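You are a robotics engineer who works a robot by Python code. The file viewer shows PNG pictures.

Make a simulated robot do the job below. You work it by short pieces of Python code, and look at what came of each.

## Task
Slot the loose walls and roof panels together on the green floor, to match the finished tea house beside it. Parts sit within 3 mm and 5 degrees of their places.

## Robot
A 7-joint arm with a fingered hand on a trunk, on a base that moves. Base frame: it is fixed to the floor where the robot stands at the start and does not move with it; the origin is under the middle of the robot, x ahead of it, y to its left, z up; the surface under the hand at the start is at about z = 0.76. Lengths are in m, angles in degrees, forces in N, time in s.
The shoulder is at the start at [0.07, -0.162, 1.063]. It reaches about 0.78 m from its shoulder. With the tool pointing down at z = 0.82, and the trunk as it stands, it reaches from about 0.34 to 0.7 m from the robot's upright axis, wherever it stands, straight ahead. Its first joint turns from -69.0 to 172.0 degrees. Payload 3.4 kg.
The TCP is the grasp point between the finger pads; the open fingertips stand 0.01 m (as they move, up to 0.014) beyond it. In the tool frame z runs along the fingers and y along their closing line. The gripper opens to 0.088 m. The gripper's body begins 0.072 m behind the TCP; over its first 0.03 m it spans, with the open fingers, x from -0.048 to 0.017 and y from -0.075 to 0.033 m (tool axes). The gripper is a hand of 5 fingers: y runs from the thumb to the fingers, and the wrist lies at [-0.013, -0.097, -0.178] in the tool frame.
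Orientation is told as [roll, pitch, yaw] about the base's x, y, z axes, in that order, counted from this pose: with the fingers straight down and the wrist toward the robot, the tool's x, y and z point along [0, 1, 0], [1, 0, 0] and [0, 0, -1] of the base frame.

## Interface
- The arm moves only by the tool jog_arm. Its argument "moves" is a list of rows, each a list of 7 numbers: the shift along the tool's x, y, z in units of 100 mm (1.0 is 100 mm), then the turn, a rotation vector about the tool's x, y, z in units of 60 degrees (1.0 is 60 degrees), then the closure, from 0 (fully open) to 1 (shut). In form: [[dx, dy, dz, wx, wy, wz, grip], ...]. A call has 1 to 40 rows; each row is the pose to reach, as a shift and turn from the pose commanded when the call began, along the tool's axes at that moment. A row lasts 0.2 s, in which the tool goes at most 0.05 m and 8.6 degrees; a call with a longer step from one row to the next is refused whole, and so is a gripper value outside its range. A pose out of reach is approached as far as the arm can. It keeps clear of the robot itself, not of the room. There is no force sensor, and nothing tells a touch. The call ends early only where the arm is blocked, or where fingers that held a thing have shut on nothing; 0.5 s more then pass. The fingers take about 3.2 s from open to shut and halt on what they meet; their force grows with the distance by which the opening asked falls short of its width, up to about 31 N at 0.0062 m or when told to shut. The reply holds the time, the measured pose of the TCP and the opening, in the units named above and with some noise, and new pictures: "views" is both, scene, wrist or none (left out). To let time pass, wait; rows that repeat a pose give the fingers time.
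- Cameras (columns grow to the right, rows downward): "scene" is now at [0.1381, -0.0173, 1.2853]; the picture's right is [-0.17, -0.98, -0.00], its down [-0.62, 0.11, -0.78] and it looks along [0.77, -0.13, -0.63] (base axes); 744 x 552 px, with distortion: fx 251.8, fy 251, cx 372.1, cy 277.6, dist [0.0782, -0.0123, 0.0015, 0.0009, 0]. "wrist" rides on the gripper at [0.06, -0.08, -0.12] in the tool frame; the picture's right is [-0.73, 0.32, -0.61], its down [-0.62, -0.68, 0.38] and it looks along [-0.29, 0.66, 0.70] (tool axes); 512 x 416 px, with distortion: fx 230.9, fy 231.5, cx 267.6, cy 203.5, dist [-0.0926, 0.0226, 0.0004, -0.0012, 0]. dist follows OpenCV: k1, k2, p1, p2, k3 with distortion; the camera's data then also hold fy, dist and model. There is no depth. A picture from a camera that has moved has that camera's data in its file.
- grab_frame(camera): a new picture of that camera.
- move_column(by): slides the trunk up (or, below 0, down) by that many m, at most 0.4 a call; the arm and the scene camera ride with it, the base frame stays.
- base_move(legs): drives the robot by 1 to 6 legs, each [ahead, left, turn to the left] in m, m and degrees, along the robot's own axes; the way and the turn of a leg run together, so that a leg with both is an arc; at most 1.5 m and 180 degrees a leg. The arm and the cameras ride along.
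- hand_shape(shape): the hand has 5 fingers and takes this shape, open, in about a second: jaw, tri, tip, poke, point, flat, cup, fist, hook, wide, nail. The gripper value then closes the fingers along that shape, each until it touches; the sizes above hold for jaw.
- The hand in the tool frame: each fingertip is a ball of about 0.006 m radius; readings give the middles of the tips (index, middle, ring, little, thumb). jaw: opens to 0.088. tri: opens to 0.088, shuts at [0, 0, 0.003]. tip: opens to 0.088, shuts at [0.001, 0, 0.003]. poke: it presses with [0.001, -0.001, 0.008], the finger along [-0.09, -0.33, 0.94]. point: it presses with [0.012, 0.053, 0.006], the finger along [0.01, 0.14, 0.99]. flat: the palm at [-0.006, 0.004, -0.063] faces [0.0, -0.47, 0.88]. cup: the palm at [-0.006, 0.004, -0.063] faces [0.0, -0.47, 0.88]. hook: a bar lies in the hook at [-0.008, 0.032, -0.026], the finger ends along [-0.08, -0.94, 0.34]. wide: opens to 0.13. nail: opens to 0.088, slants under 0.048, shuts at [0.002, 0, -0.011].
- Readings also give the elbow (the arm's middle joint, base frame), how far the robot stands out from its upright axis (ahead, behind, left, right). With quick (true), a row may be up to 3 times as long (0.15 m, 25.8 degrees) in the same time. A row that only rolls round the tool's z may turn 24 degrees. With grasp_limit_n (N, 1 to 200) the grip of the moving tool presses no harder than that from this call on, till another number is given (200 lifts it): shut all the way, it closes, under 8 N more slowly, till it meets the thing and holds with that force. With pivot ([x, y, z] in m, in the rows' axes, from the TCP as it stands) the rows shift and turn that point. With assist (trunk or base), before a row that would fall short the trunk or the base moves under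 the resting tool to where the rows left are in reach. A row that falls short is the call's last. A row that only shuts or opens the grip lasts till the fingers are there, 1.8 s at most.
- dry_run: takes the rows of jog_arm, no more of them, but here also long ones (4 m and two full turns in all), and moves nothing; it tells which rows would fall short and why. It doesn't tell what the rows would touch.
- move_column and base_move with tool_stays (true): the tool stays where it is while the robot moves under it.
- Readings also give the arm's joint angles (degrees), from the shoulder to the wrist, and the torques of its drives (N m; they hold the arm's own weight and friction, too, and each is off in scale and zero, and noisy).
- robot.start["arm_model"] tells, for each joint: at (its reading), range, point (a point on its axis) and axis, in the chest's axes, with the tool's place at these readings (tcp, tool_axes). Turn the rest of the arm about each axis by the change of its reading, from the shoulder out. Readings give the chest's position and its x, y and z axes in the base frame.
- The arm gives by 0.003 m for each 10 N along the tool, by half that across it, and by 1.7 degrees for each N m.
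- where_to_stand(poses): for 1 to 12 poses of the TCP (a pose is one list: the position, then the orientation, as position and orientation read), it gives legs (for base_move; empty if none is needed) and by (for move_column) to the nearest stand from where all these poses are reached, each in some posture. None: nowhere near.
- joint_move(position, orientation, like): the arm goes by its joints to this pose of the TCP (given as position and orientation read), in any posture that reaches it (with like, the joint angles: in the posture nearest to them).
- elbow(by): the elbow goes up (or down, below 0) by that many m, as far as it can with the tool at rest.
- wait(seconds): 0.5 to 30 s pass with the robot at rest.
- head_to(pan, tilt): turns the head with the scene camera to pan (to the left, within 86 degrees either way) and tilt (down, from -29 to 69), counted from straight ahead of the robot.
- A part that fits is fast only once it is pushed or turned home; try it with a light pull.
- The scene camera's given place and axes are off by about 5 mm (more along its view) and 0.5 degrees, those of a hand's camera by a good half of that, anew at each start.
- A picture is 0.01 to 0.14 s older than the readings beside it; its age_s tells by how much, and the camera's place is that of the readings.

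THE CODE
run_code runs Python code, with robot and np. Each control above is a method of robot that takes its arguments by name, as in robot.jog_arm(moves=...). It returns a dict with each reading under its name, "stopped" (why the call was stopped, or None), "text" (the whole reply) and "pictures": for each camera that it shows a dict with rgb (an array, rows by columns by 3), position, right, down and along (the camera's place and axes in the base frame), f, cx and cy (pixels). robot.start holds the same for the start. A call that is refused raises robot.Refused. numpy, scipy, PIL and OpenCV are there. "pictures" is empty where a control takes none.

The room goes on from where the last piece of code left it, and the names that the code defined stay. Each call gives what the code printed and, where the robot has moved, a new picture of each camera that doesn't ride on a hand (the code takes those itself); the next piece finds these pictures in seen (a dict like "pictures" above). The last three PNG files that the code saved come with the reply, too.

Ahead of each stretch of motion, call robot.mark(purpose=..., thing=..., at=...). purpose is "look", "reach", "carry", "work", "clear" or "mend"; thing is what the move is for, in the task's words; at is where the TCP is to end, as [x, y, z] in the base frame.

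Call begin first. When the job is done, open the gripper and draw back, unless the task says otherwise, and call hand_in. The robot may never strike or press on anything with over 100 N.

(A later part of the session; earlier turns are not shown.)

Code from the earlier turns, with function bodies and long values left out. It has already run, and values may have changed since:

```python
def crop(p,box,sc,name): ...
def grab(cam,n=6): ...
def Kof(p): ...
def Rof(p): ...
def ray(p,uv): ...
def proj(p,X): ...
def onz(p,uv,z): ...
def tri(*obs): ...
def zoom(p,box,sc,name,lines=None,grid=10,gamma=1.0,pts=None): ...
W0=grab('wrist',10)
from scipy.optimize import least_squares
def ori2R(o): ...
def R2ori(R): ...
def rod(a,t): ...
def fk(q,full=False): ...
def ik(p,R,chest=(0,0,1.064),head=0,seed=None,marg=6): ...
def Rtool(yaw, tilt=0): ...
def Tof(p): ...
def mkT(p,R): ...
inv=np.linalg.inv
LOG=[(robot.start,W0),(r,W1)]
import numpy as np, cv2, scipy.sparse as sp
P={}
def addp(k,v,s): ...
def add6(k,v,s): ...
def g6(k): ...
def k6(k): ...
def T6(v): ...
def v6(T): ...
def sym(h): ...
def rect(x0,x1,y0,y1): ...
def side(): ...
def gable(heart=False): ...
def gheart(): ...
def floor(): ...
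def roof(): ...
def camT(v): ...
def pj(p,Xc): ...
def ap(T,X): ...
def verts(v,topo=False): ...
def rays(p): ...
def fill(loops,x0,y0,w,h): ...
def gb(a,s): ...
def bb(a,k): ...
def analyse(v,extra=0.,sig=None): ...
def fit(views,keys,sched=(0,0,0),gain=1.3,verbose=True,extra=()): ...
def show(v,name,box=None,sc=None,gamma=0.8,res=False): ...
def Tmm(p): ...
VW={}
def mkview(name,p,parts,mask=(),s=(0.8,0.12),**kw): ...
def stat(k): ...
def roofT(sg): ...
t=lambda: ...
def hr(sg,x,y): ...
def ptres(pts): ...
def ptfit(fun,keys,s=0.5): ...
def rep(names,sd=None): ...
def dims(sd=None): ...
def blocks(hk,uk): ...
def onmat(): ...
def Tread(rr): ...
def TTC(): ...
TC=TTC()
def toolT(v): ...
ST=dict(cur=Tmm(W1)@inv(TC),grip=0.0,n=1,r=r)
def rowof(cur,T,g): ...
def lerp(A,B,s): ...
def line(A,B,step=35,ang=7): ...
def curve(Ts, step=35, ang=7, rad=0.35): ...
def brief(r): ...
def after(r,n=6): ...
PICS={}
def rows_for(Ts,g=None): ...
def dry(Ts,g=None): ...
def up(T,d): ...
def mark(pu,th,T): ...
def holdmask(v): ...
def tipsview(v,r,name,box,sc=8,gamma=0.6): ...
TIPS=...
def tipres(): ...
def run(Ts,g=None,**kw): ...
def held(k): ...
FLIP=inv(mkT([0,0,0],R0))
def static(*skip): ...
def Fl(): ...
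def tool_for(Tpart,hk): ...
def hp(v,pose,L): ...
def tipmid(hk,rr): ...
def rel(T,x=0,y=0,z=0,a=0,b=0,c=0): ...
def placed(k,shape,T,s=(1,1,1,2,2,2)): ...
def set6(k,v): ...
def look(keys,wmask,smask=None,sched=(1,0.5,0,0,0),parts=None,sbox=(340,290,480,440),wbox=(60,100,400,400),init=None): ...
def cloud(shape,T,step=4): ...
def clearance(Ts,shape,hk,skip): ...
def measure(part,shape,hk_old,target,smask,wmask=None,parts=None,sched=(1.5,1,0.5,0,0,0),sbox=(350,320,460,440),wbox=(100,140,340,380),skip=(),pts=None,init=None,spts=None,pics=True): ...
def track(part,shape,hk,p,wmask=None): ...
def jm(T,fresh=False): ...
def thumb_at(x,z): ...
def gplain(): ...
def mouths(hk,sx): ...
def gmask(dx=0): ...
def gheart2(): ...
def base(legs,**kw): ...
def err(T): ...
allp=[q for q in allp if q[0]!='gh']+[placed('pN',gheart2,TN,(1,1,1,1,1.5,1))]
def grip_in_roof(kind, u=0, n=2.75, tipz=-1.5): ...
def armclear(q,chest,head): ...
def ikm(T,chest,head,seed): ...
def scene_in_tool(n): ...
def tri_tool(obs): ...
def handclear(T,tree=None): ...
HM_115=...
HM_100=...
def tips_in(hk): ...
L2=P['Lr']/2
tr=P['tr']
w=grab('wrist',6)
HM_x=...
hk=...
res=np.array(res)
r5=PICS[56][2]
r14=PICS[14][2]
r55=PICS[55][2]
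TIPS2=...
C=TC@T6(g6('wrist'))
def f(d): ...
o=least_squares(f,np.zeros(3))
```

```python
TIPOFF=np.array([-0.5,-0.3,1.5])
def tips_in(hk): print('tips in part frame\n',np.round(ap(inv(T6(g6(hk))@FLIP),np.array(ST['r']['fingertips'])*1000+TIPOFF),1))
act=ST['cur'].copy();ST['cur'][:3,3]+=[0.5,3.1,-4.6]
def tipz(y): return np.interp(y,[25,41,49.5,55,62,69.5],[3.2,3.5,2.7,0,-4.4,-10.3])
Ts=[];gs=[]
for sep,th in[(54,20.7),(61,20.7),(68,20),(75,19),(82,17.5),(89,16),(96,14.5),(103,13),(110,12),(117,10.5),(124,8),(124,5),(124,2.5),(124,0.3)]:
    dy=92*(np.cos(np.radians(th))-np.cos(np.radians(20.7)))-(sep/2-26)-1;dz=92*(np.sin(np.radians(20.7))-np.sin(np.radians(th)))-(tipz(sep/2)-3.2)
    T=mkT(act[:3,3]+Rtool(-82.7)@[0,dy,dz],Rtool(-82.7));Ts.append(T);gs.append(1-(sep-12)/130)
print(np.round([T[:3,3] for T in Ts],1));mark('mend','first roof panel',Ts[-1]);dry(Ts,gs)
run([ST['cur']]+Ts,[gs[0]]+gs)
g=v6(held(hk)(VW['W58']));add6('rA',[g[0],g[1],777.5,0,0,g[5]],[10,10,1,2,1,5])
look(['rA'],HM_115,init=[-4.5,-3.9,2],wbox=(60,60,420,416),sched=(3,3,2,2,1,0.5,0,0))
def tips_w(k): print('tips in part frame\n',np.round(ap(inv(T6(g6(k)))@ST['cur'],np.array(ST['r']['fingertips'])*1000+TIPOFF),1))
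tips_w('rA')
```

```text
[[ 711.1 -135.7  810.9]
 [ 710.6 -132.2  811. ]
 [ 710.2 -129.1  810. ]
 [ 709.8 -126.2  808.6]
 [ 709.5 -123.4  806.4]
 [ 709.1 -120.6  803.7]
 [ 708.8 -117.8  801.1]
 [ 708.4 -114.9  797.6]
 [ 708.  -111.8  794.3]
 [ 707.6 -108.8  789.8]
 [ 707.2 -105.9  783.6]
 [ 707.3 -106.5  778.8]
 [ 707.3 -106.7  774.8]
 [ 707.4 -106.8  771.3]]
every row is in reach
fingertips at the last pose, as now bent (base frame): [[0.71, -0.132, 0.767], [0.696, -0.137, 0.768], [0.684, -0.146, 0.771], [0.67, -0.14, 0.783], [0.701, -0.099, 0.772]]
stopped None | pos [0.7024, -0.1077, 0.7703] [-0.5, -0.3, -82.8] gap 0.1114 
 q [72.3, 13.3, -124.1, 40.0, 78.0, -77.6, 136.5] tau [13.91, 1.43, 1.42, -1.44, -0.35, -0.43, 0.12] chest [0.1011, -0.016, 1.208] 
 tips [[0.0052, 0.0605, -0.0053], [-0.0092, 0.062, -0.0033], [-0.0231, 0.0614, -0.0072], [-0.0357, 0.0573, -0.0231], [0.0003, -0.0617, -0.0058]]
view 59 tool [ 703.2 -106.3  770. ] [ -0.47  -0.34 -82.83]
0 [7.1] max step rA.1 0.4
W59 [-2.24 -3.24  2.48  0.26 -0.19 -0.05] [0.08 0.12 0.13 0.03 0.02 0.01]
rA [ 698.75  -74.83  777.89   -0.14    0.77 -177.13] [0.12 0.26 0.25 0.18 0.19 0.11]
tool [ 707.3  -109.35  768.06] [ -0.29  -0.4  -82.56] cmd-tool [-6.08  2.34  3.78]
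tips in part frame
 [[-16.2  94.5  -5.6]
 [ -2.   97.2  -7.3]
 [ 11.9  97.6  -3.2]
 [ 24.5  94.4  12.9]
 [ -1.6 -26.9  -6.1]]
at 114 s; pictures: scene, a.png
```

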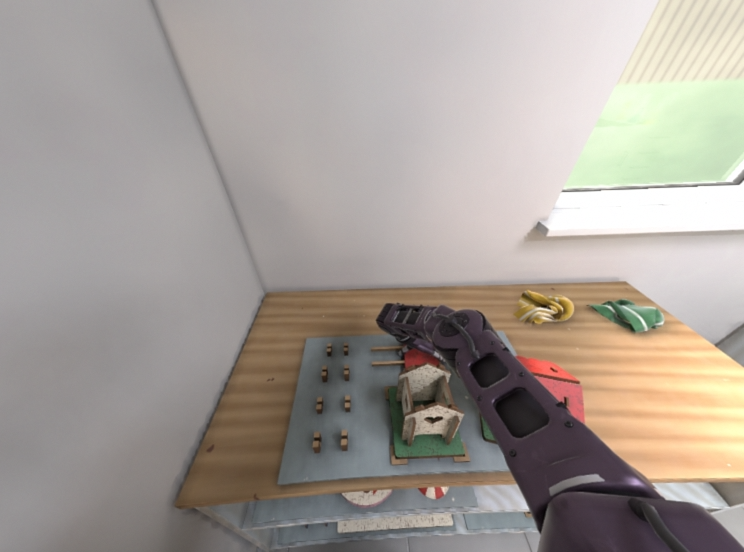

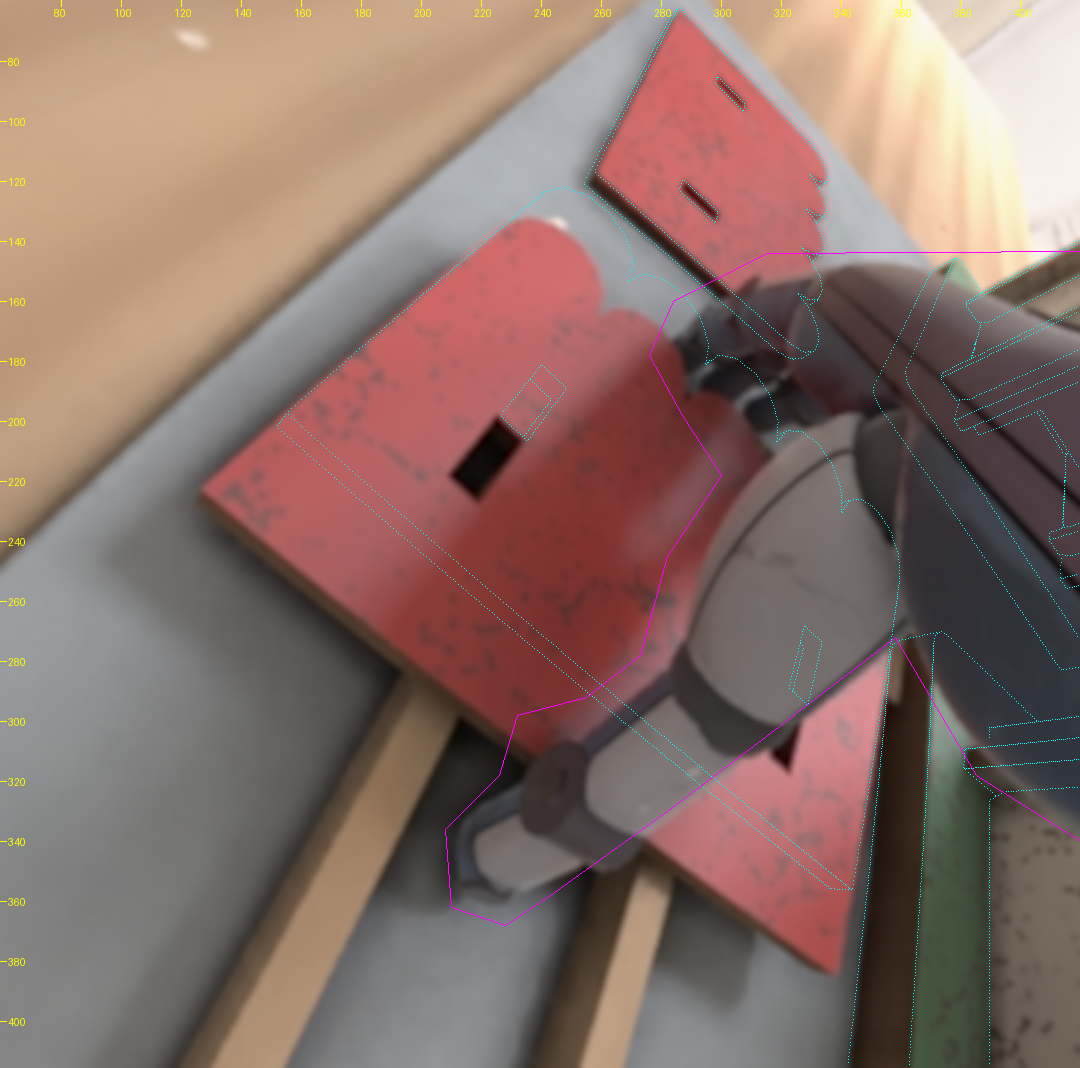

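```python
v=VW['W59'];add6('rA',g6('rA')+[0,14,0,0,0,0],[10,10,1,2,1,5])
ptfit(lambda:hp(v,stat('rA'),[((-L2,0,tr),(125.5,223)),((L2,0,tr),(338.5,384.5)),((-P['gs'],P['rd'],tr),(221.5,212.5))]),k6('rA'))
look(['rA'],HM_115,init=g6('W59')[:3],wbox=(90,100,400,400),sched=(2,1,0.5,0,0));tips_w('rA')
print(onz(dict(v['p'],position=camT(v)[:3,3]/1000),[(198,283),(213,296),(270,350),(284,354)],0.7775))
```

```text
rms px 0.05384592742579388 max 0.10993176075936617
0 [7.0] max step W59.2 0.11
W59 [-2.33 -3.44  2.41  0.23 -0.18 -0.01] [0.08 0.12 0.13 0.03 0.02 0.01]
rA [ 698.34  -58.63  777.17    0.04    0.05 -177.19] [0.09 0.12 0.13 0.08 0.06 0.03]
tool [ 707.46 -109.32  768.1 ] [ -0.28  -0.39 -82.61] cmd-tool [-6.24  2.32  3.74]
tips in part frame
 [[-16.1 110.7  -5. ]
 [ -1.9 113.3  -6.9]
 [ 12.  113.8  -2.9]
 [ 24.8 110.6  13. ]
 [ -1.5 -10.7  -5.2]]
[[ 0.7283 -0.0581  0.7775]
 [ 0.7186 -0.058   0.7775]
 [ 0.6769 -0.0553  0.7775]
 [ 0.6675 -0.0581  0.7775]]
at 114 s; pictures: a.png
```

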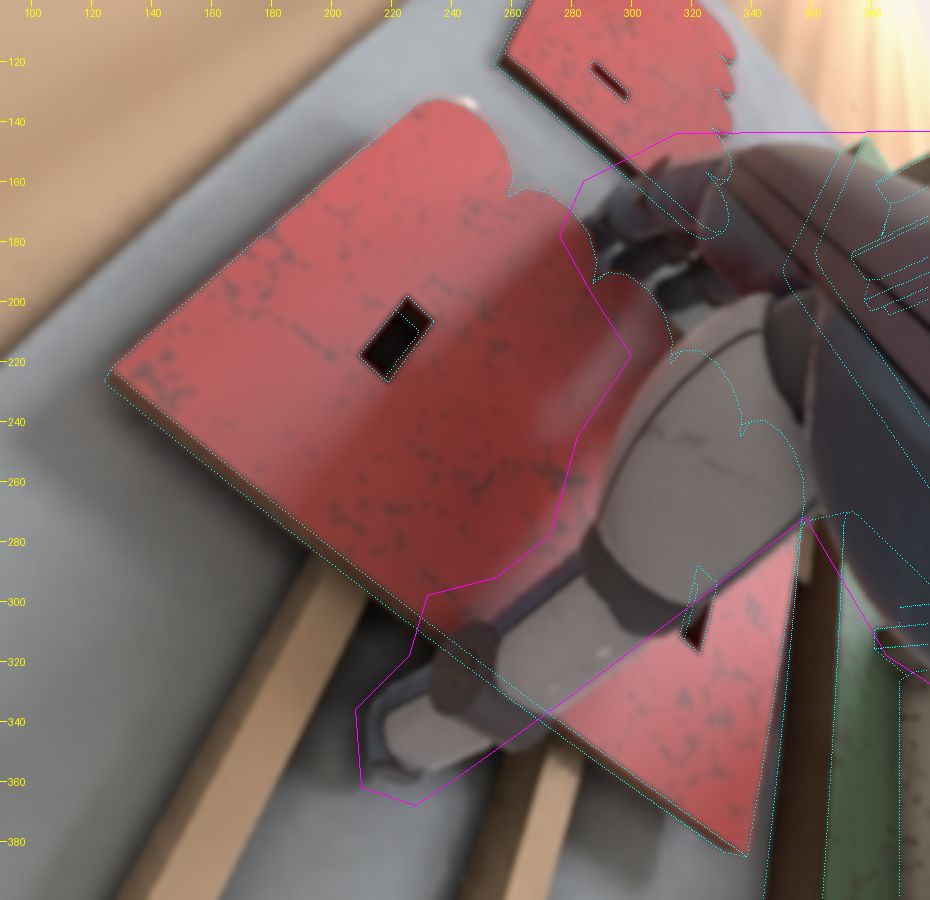

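```python
tipsview(VW['W59'],dict(fingertips=np.array(ST['r']['fingertips'])+TIPOFF/1000),'a.png',(270,150,350,240),10,gamma=0.5)
zoom(PICS[13][1],(340,280,430,350),10,'b.png',gamma=0.7)
zoom(PICS[16][0],(240,270,350,410),7,'c.png',gamma=0.6)
def back(v,uv,z):
    T=camT(v);p=dict(v['p'],position=T[:3,3],right=T[:3,0],down=T[:3,1],along=T[:3,2]);return onz(p,uv,z)
print(back(VW['W32'],[(243,325),(227,366)],777), back(VW['W59'],[(315,212)],777))
```

```text
[[710.3348  44.8438 777.    ]
 [661.163   38.2639 777.    ]] [[ 686.1174 -160.2797  777.    ]]
at 114 s; pictures: a.png, b.png, c.png
```

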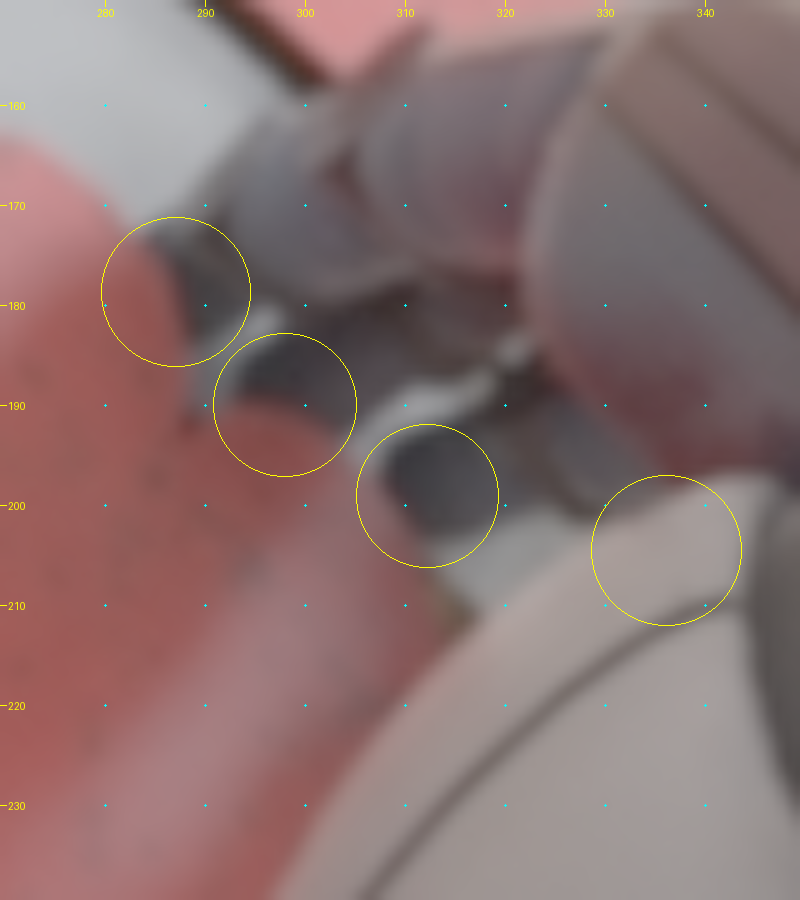

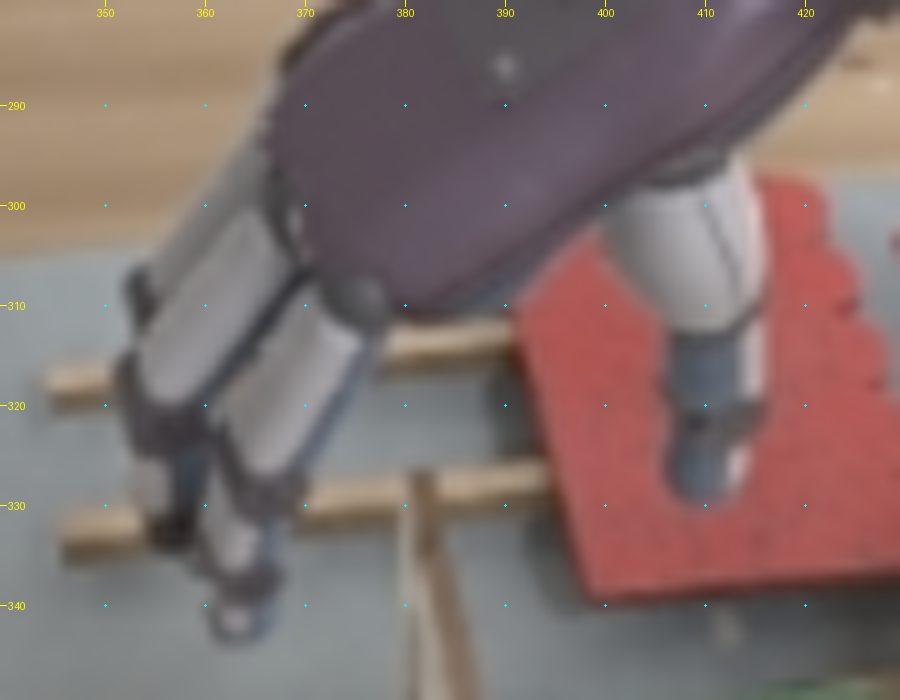

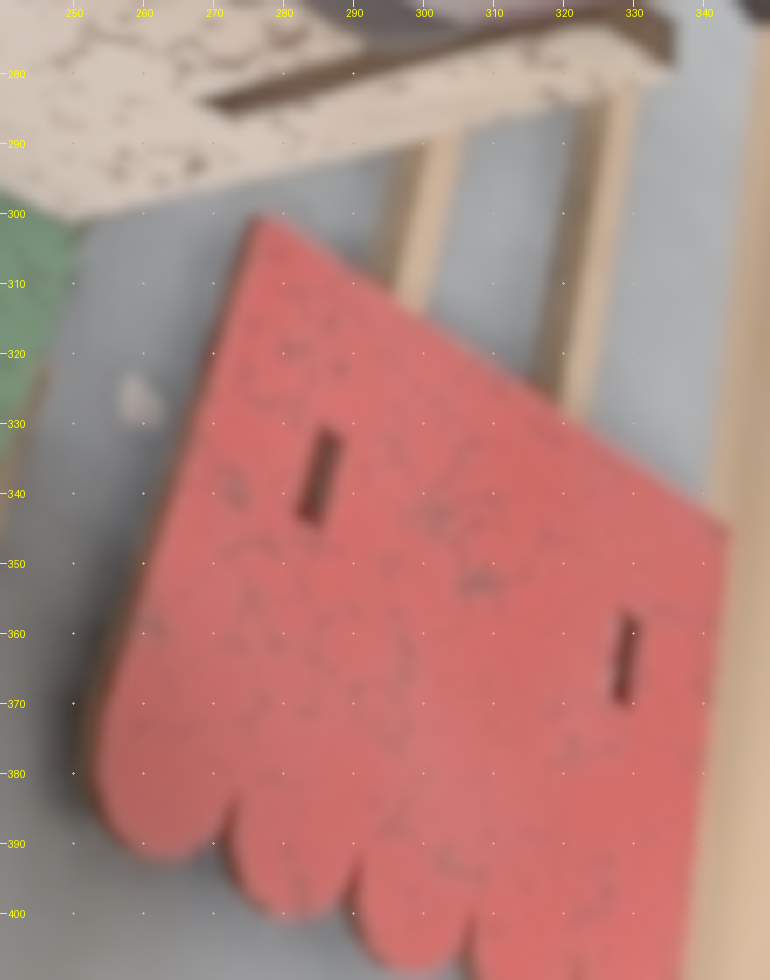

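```python
c=mkT(ST['cur'][:3,3],Rtool(-82.7))
mark('mend','first roof panel',rel(c,0,24,-3))
run([rel(c,0,y,z) for y,z in((5,-1.5),(11,-2.5),(17,-2.5),(23,-2.5))])
g=g6('rA');add6('rA',g+[2.4,-19,0,0,0,0],[10,10,1,2,1,5])
look(['rA'],HM_115,init=g6('W59')[:3],wbox=(90,100,400,400),sched=(3,3,2,2,1,0.5,0,0));tips_w('rA')
```

```text
stopped None | pos [0.7043, -0.1307, 0.7721] [-0.5, -0.4, -82.8] gap 0.1114 
 q [73.3, 17.1, -124.1, 43.8, 76.8, -76.9, 136.9] tau [14.12, 0.38, 2.01, -2.15, -0.33, -0.45, 0.12] chest [0.1013, -0.0163, 1.208] 
 tips [[0.0052, 0.0605, -0.0053], [-0.0092, 0.062, -0.0033], [-0.0231, 0.0614, -0.0072], [-0.0367, 0.0579, -0.0238], [0.0003, -0.0617, -0.0058]]
view 60 tool [ 704.1 -129.2  773. ] [ -0.53  -0.33 -82.9 ]
0 [7.1] max step rA.0 0.18
W60 [-3.01 -4.14  2.2   0.27 -0.29  0.01] [0.1  0.14 0.1  0.03 0.03 0.01]
rA [ 700.53  -81.01  777.27    0.26    0.   -178.06] [0.1  0.09 0.12 0.09 0.06 0.04]
tool [ 709.59 -132.1   770.9 ] [ -0.24  -0.35 -82.63] cmd-tool [-5.49  2.3   3.6 ]
tips in part frame
 [[-17.7 110.8  -2.7]
 [ -3.5 113.7  -4.7]
 [ 10.4 114.4  -0.7]
 [ 24.2 112.2  15.9]
 [ -1.3 -10.4  -2.4]]
at 115 s; pictures: scene, a.png
```

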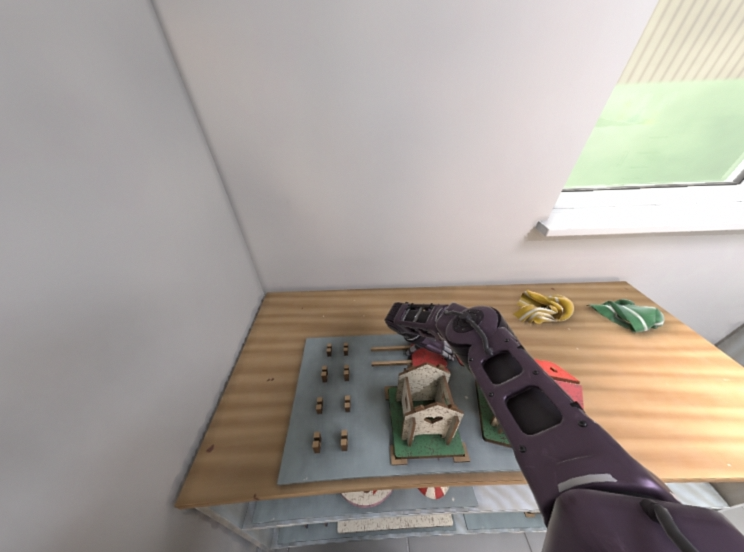

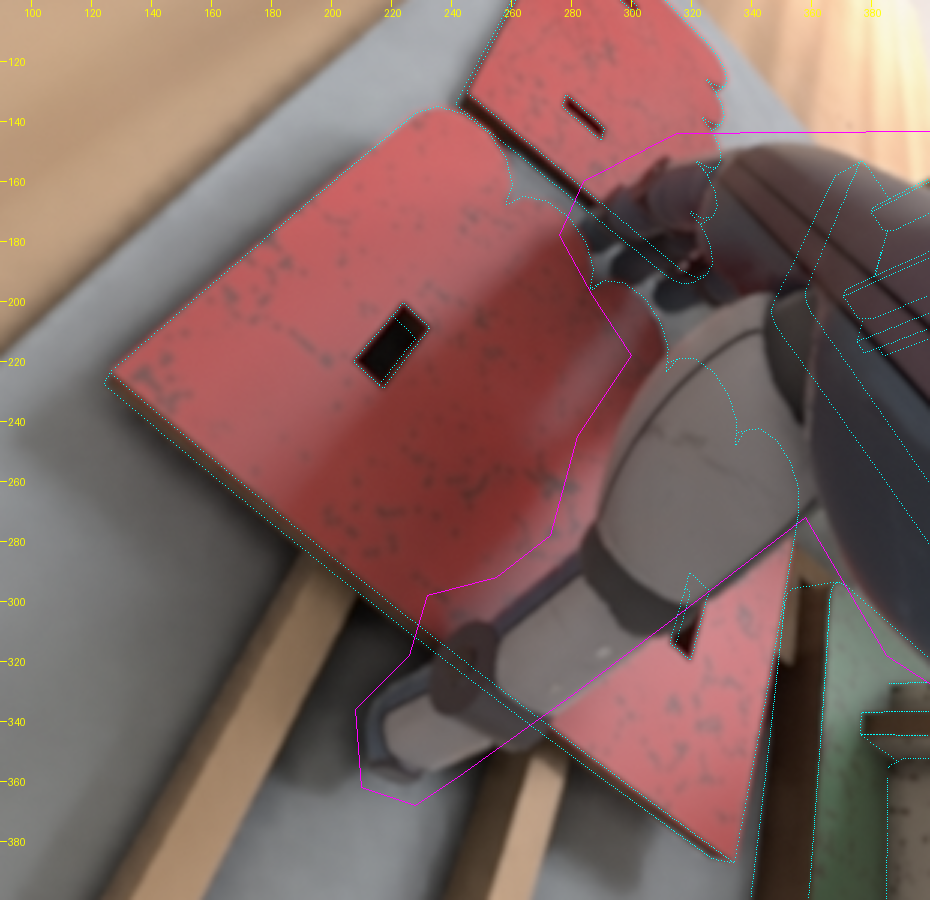

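```python
c=ST['cur'];PA=mkT(rel(c,-1.8,-4.5,-2)[:3,3],Rtool(-84.3,1.1))
mark('reach','first roof panel',PA)
run([PA,PA,PA],[ST['grip'],1,1],grasp_limit_n=6)
add6('hA',v6(inv(PA)@T6(g6('rA'))@inv(FLIP)),[4]*6)
hk=measure('rA',roof,'hA',T6(g6('rA')),None,wmask=HM_100,wbox=(90,110,370,400),sched=(3,2,2,1,0.5,0,0));tips_in(hk)
```

```text
stopped None | pos [0.702, -0.1276, 0.7772] [0.0, -1.3, -84.4] gap 0.1016 
 q [73.6, 16.6, -124.0, 44.2, 76.9, -78.5, 138.8] tau [11.8, 0.04, 2.43, -0.5, 0.17, 0.35, 0.14] chest [0.101, -0.0158, 1.2076] 
 tips [[0.0049, 0.0487, 0.0025], [-0.0087, 0.0457, 0.0033], [-0.0228, 0.0431, -0.0001], [-0.0373, 0.0478, -0.0163], [0.0011, -0.0629, -0.0066]]
view 61 tool [ 703.3 -127.2  778.7] [  0.    -1.15 -84.33]
0 [8.7] max step h61_.1 0.32
W61 [-3.46 -1.58  2.06  0.19 -0.19  0.05] [0.09 0.12 0.1  0.03 0.02 0.01]
h61_ [ -1.49 -50.34  -2.74  -0.47  -1.6   94.84] [0.06 0.11 0.15 0.09 0.15 0.07]
part vs target [ 0.04 -2.51  0.02 -0.7  -0.15 -0.95] cmd-tool [-5.25  2.92  0.89]
tips in part frame
 [[-14.2  98.   -3.9]
 [ -0.4  96.2  -4.8]
 [ 13.9  94.7  -1.6]
 [ 28.1 100.2  14.6]
 [ -1.  -13.1   2. ]]
at 118 s; pictures: scene, a.png
```

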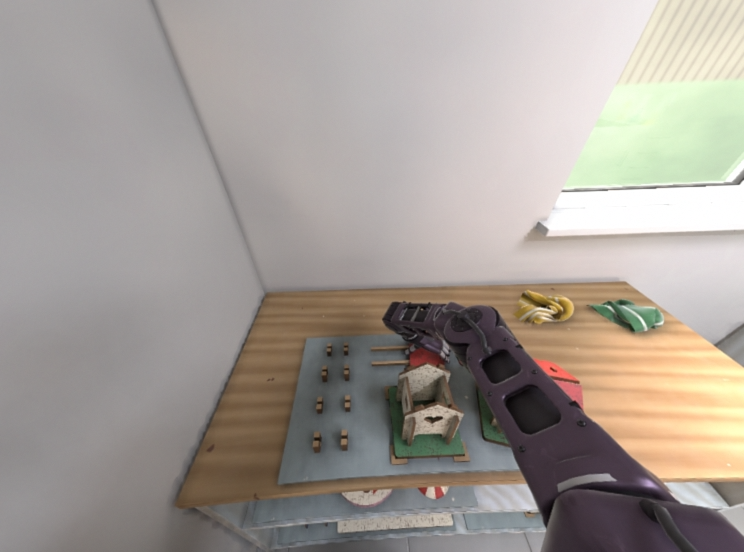

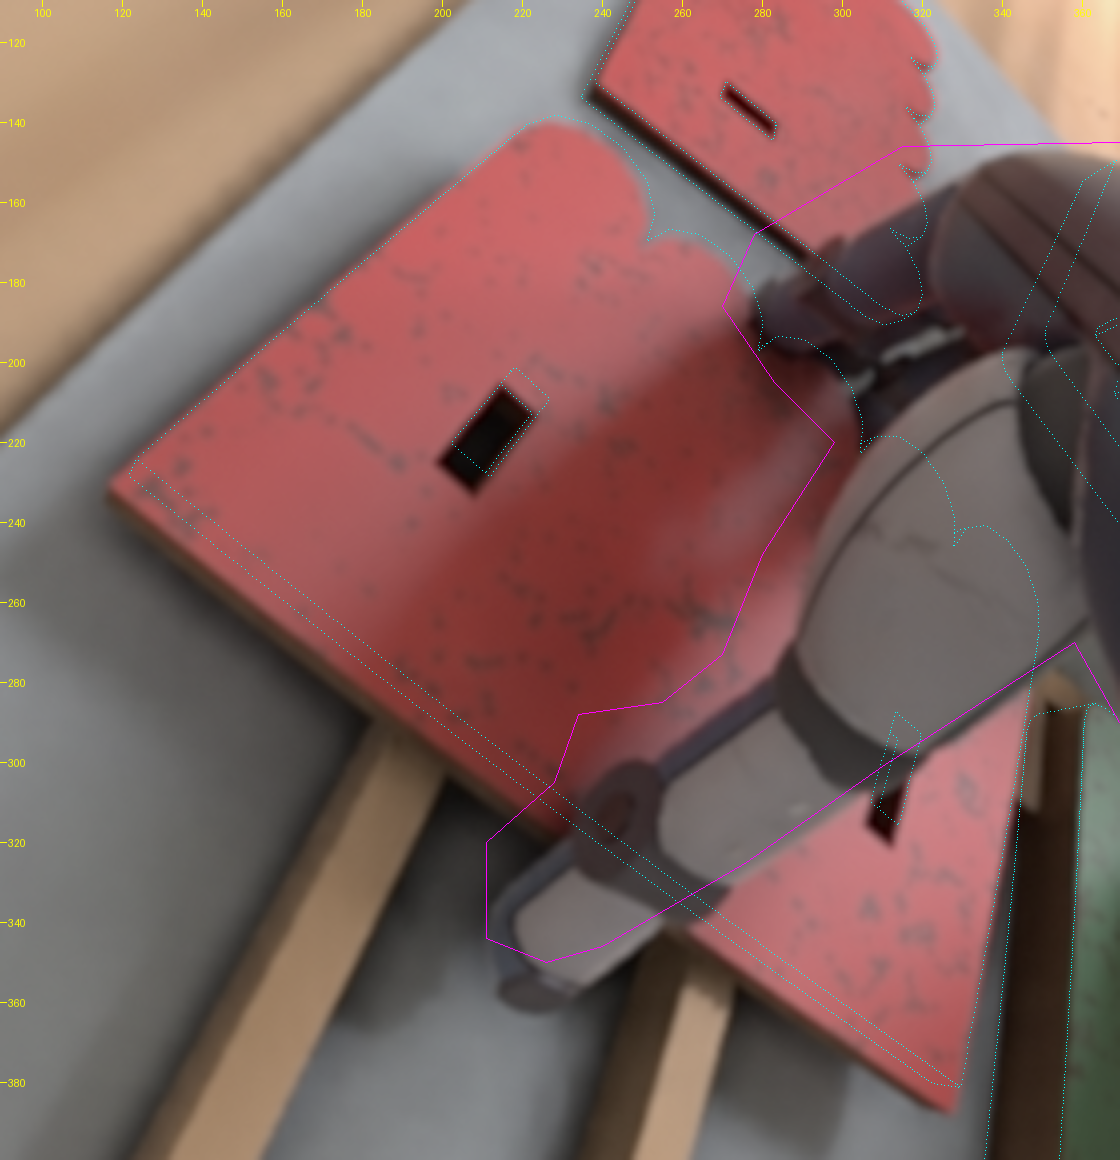

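```python
hk=measure('rA',roof,'hA',T6(g6('rA')),None,wmask=HM_115,wbox=(90,110,370,400),sched=(2,1,0.5,0,0),pts=[((-L2,0,tr),(116,230.5)),((L2,0,tr),(327.5,387.5)),((-P['gs'],P['rd'],tr),(210.7,219.3)),((-42.6,86,tr),(250,171.5))]);tips_in(hk)
```

```text
rms px 0.25281856892886423 max 0.40131146386988803
0 [7.2] max step W61.2 0.18
W61 [-3.39 -1.53  2.17  0.21 -0.2   0.02] [0.09 0.12 0.1  0.03 0.02 0.01]
h61_ [ -1.19 -54.25  -2.58  -0.32  -0.92  94.74] [0.03 0.04 0.11 0.06 0.09 0.03]
part vs target [ 0.11 -6.32 -0.24 -0.01 -0.01 -0.82] cmd-tool [-5.17  3.03  0.93]
tips in part frame
 [[-14.1 101.9  -4.9]
 [ -0.3 100.1  -5.8]
 [ 14.   98.6  -2.5]
 [ 28.2 104.2  13.7]
 [ -1.   -9.1   2.4]]
at 118 s; pictures: a.png
```

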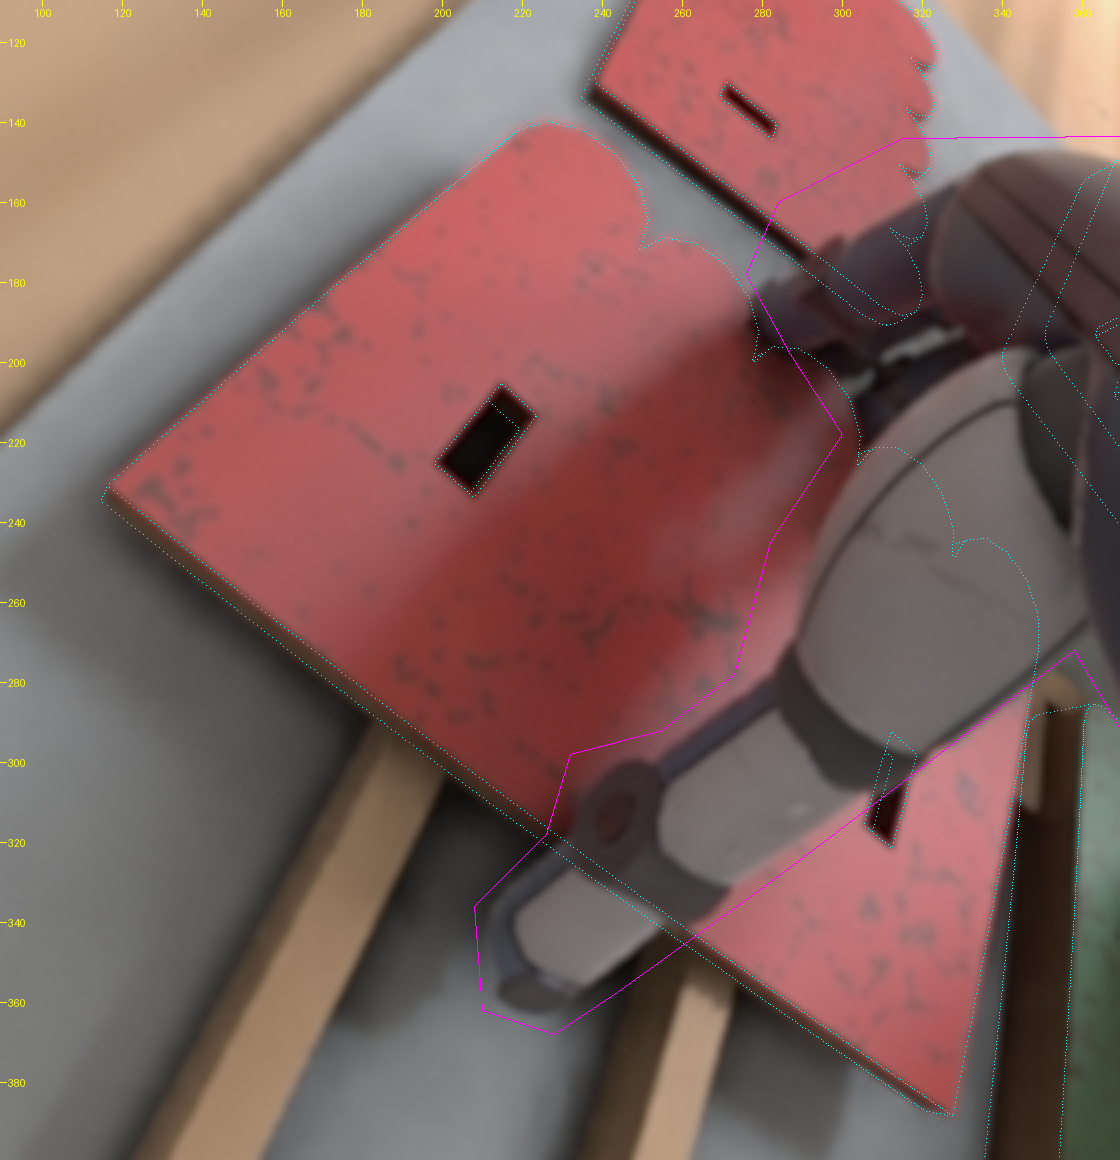

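```python
Tp=held(hk)(VW['W61']);g=v6(Tp);add6('rA',[g[0],g[1],777.2,0,0,g[5]],[5,5,.5,1,1,3])
ST['cur']=ST['aim'].copy()
PA=mkT(ap(T6(g6('rA')),np.array([-4.3,46.5,-4.3])),Rtool(g[5]+90+4.5,2.5))
mark('mend','first roof panel',PA);dry([PA])
run([ST['cur'],PA],[0.2,0.2])
look(['rA'],HM_115,init=g6('W60')[:3],wbox=(90,100,400,400),sched=(3,2,2,1,0.5,0,0));tips_w('rA')
```

```text
every row is in reach
fingertips at the last pose, as now bent (base frame): [[0.711, -0.167, 0.775], [0.697, -0.166, 0.775], [0.682, -0.164, 0.777], [0.669, -0.17, 0.794], [0.696, -0.056, 0.78]]
stopped None | pos [0.7002, -0.12, 0.7769] [0.0, -2.4, -84.4] gap 0.1074 
 q [73.1, 15.0, -124.1, 43.1, 76.6, -79.8, 139.5] tau [12.9, 0.0, 2.51, -1.13, 0.08, -0.09, 0.06] chest [0.1013, -0.016, 1.2092] 
 tips [[0.0056, 0.0498, 0.0019], [-0.0093, 0.0484, 0.0037], [-0.0226, 0.0446, -0.0003], [-0.0363, 0.0487, -0.0157], [0.0004, -0.0669, -0.0107]]
view 62 tool [ 700.  -119.9  778. ] [ -0.09  -2.32 -84.42]
0 [8.8] max step rA.0 0.14
W62 [-4.82 -1.68  2.33  0.31 -0.17  0.04] [0.08 0.11 0.11 0.02 0.02 0.01]
rA [ 698.84  -71.17  777.09   -0.48   -0.35 -179.22] [0.08 0.1  0.13 0.09 0.07 0.04]
tool [ 704.82 -121.23  774.06] [  0.14  -2.45 -84.2 ] cmd-tool [-4.85  2.45  2.44]
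tips in part frame
 [[-14.7  99.1  -3.4]
 [  0.2  99.1  -5.4]
 [ 13.8  96.3  -1.7]
 [ 27.3 100.8  13.8]
 [  0.8 -17.1   3.1]]
at 119 s; pictures: scene, a.png
```

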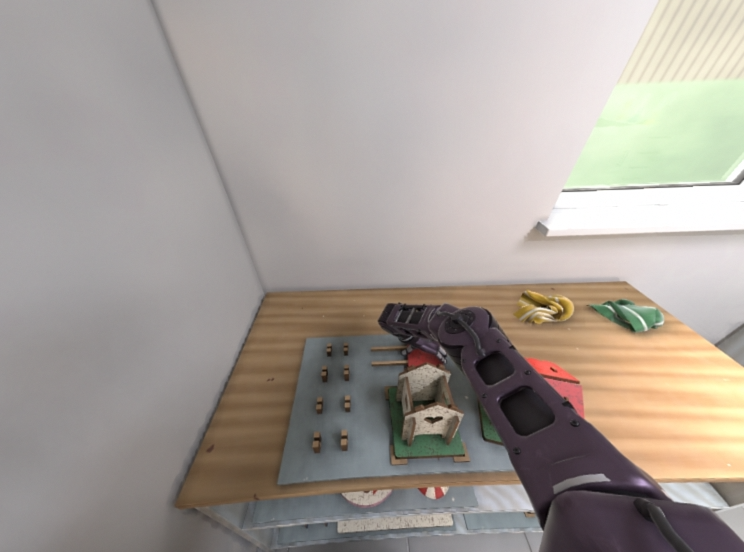

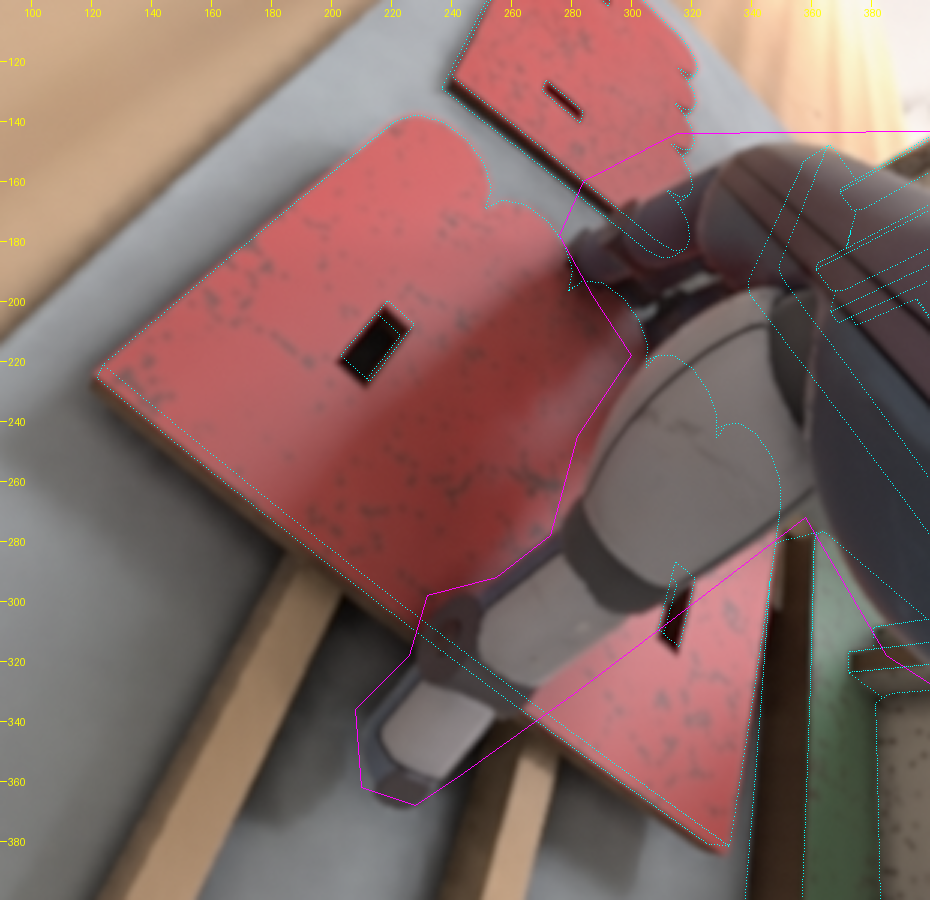

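```python
import inspect
print(ST['r']['text'])
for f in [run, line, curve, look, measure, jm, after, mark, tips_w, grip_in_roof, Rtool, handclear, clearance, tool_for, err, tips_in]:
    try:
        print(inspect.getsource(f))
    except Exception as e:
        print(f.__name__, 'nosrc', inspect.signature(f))
```

```text
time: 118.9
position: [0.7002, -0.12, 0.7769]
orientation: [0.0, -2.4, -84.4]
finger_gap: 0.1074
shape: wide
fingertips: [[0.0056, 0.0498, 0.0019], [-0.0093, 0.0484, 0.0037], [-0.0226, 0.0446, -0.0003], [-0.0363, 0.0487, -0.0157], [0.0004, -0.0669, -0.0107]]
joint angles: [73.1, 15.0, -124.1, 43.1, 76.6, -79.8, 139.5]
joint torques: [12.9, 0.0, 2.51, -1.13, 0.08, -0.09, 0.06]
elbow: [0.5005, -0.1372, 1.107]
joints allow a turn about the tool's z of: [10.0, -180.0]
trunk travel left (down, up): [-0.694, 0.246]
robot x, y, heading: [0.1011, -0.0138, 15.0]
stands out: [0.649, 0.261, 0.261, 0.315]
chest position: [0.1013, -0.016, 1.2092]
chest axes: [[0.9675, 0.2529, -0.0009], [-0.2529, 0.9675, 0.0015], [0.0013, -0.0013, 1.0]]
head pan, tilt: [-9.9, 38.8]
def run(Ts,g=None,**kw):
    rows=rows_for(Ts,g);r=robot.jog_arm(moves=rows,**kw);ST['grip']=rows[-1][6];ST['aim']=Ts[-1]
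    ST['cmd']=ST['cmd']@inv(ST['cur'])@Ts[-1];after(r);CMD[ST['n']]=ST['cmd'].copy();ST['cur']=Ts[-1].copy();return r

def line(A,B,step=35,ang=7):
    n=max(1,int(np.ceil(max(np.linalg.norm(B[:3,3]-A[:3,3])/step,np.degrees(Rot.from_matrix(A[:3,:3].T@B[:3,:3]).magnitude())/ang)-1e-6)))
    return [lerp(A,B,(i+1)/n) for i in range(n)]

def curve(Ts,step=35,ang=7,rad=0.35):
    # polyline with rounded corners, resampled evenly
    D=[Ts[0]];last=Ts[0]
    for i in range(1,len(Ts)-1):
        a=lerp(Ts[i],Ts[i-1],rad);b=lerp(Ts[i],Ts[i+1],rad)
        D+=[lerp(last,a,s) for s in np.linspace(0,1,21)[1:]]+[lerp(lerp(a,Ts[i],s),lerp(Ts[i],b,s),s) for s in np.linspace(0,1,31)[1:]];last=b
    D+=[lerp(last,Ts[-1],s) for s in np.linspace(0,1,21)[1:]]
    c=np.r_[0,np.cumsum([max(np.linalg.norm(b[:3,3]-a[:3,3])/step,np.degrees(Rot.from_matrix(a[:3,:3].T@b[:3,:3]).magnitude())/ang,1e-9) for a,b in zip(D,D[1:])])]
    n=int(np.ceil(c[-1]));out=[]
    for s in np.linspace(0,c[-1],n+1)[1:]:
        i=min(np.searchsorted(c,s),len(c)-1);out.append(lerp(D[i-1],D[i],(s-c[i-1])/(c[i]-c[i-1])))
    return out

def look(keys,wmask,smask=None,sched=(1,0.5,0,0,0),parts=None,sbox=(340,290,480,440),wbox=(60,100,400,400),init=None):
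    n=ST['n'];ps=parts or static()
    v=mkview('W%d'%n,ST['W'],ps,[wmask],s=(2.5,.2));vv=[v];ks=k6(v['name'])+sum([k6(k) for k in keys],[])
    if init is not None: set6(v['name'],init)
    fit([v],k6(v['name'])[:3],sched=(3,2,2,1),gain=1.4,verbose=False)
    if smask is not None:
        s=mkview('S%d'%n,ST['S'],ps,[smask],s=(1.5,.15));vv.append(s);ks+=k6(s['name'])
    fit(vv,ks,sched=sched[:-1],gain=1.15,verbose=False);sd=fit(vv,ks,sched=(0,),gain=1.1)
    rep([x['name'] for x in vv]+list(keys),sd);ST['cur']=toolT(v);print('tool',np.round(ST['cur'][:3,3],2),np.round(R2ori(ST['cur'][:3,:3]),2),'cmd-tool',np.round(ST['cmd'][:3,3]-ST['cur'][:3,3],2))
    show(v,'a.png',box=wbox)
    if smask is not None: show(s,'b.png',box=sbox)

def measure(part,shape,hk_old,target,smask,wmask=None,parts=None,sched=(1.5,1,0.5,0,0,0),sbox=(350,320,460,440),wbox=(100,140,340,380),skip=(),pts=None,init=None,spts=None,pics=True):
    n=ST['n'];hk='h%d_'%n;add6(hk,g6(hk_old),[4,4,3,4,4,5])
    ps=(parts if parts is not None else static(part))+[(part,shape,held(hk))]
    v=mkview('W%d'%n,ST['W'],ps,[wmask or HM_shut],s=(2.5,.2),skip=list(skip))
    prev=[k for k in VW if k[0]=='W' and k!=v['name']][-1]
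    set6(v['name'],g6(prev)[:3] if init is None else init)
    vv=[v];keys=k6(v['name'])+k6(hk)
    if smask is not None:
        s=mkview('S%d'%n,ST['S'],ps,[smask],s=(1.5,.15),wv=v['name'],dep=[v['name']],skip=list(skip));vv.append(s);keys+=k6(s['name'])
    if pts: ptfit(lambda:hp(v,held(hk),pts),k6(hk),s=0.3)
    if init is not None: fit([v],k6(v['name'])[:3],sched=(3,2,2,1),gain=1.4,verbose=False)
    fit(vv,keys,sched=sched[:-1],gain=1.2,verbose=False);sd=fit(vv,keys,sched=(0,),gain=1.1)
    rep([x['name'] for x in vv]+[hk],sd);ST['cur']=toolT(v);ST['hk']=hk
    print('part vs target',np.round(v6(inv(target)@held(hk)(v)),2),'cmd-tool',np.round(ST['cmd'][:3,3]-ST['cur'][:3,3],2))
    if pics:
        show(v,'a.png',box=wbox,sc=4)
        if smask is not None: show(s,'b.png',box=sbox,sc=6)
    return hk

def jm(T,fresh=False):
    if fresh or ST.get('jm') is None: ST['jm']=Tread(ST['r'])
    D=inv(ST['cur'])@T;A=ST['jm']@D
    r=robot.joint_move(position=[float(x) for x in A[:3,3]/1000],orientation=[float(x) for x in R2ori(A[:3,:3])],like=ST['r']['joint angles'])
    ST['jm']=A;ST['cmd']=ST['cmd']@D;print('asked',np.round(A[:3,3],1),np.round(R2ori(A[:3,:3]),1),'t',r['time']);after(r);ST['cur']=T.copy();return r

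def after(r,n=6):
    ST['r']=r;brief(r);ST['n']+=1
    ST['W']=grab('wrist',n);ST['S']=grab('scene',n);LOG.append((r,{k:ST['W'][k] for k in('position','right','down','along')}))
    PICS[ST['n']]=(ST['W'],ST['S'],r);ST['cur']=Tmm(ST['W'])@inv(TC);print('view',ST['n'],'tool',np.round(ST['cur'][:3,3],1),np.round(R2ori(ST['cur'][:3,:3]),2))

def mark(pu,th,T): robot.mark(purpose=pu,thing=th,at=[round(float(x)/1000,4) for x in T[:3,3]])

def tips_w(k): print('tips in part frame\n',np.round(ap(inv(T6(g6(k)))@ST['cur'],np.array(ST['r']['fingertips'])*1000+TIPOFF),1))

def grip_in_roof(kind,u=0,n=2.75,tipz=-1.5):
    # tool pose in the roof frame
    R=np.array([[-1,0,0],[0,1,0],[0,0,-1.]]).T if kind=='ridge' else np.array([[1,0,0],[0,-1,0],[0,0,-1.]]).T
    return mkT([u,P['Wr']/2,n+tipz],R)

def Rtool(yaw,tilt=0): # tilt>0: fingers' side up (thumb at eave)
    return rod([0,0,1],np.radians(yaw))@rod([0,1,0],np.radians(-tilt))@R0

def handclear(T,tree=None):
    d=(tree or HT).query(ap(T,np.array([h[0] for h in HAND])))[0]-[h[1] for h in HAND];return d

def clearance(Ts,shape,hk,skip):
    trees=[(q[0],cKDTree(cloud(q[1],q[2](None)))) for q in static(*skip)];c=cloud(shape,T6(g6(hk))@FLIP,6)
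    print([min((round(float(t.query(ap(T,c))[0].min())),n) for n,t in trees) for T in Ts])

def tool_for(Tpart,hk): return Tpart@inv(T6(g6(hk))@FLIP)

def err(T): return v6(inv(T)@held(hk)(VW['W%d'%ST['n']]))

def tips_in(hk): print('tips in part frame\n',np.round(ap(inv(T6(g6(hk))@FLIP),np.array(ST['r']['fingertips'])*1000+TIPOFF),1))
at 119 s; pictures: none, as the robot has not moved
```

```python
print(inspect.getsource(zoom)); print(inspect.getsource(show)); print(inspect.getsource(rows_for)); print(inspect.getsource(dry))
zoom(ST['W'],(0,0,512,416),2,'a.png')
zoom(ST['S'],(250,180,550,440),4,'b.png')
print(P); print(g6('rA'),g6('rB'))
tips_w('rA')
print([q[0] for q in allp])
```

```text
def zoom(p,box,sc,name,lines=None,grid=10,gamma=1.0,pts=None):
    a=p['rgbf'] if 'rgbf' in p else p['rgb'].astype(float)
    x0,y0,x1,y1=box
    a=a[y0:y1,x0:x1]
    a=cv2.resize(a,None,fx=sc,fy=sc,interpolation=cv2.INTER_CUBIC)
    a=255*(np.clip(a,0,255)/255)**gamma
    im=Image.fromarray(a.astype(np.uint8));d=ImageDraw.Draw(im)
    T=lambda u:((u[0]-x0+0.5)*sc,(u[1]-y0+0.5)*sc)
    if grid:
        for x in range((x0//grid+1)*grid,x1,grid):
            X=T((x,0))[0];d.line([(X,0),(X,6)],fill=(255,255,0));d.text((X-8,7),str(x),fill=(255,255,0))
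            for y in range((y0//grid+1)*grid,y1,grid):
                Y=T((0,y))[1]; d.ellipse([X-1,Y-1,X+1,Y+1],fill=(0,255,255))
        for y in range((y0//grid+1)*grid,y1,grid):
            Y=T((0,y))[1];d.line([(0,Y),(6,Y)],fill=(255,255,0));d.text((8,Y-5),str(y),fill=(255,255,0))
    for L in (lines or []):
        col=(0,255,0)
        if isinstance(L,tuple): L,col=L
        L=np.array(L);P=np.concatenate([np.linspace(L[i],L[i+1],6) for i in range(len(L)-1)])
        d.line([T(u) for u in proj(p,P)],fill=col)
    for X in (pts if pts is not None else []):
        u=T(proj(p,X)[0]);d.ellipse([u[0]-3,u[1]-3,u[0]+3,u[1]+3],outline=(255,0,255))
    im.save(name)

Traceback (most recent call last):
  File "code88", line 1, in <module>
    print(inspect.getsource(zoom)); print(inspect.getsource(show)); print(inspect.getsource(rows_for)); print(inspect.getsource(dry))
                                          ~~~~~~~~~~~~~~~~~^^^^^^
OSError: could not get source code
at 119 s; pictures: none, as the robot has not moved
```

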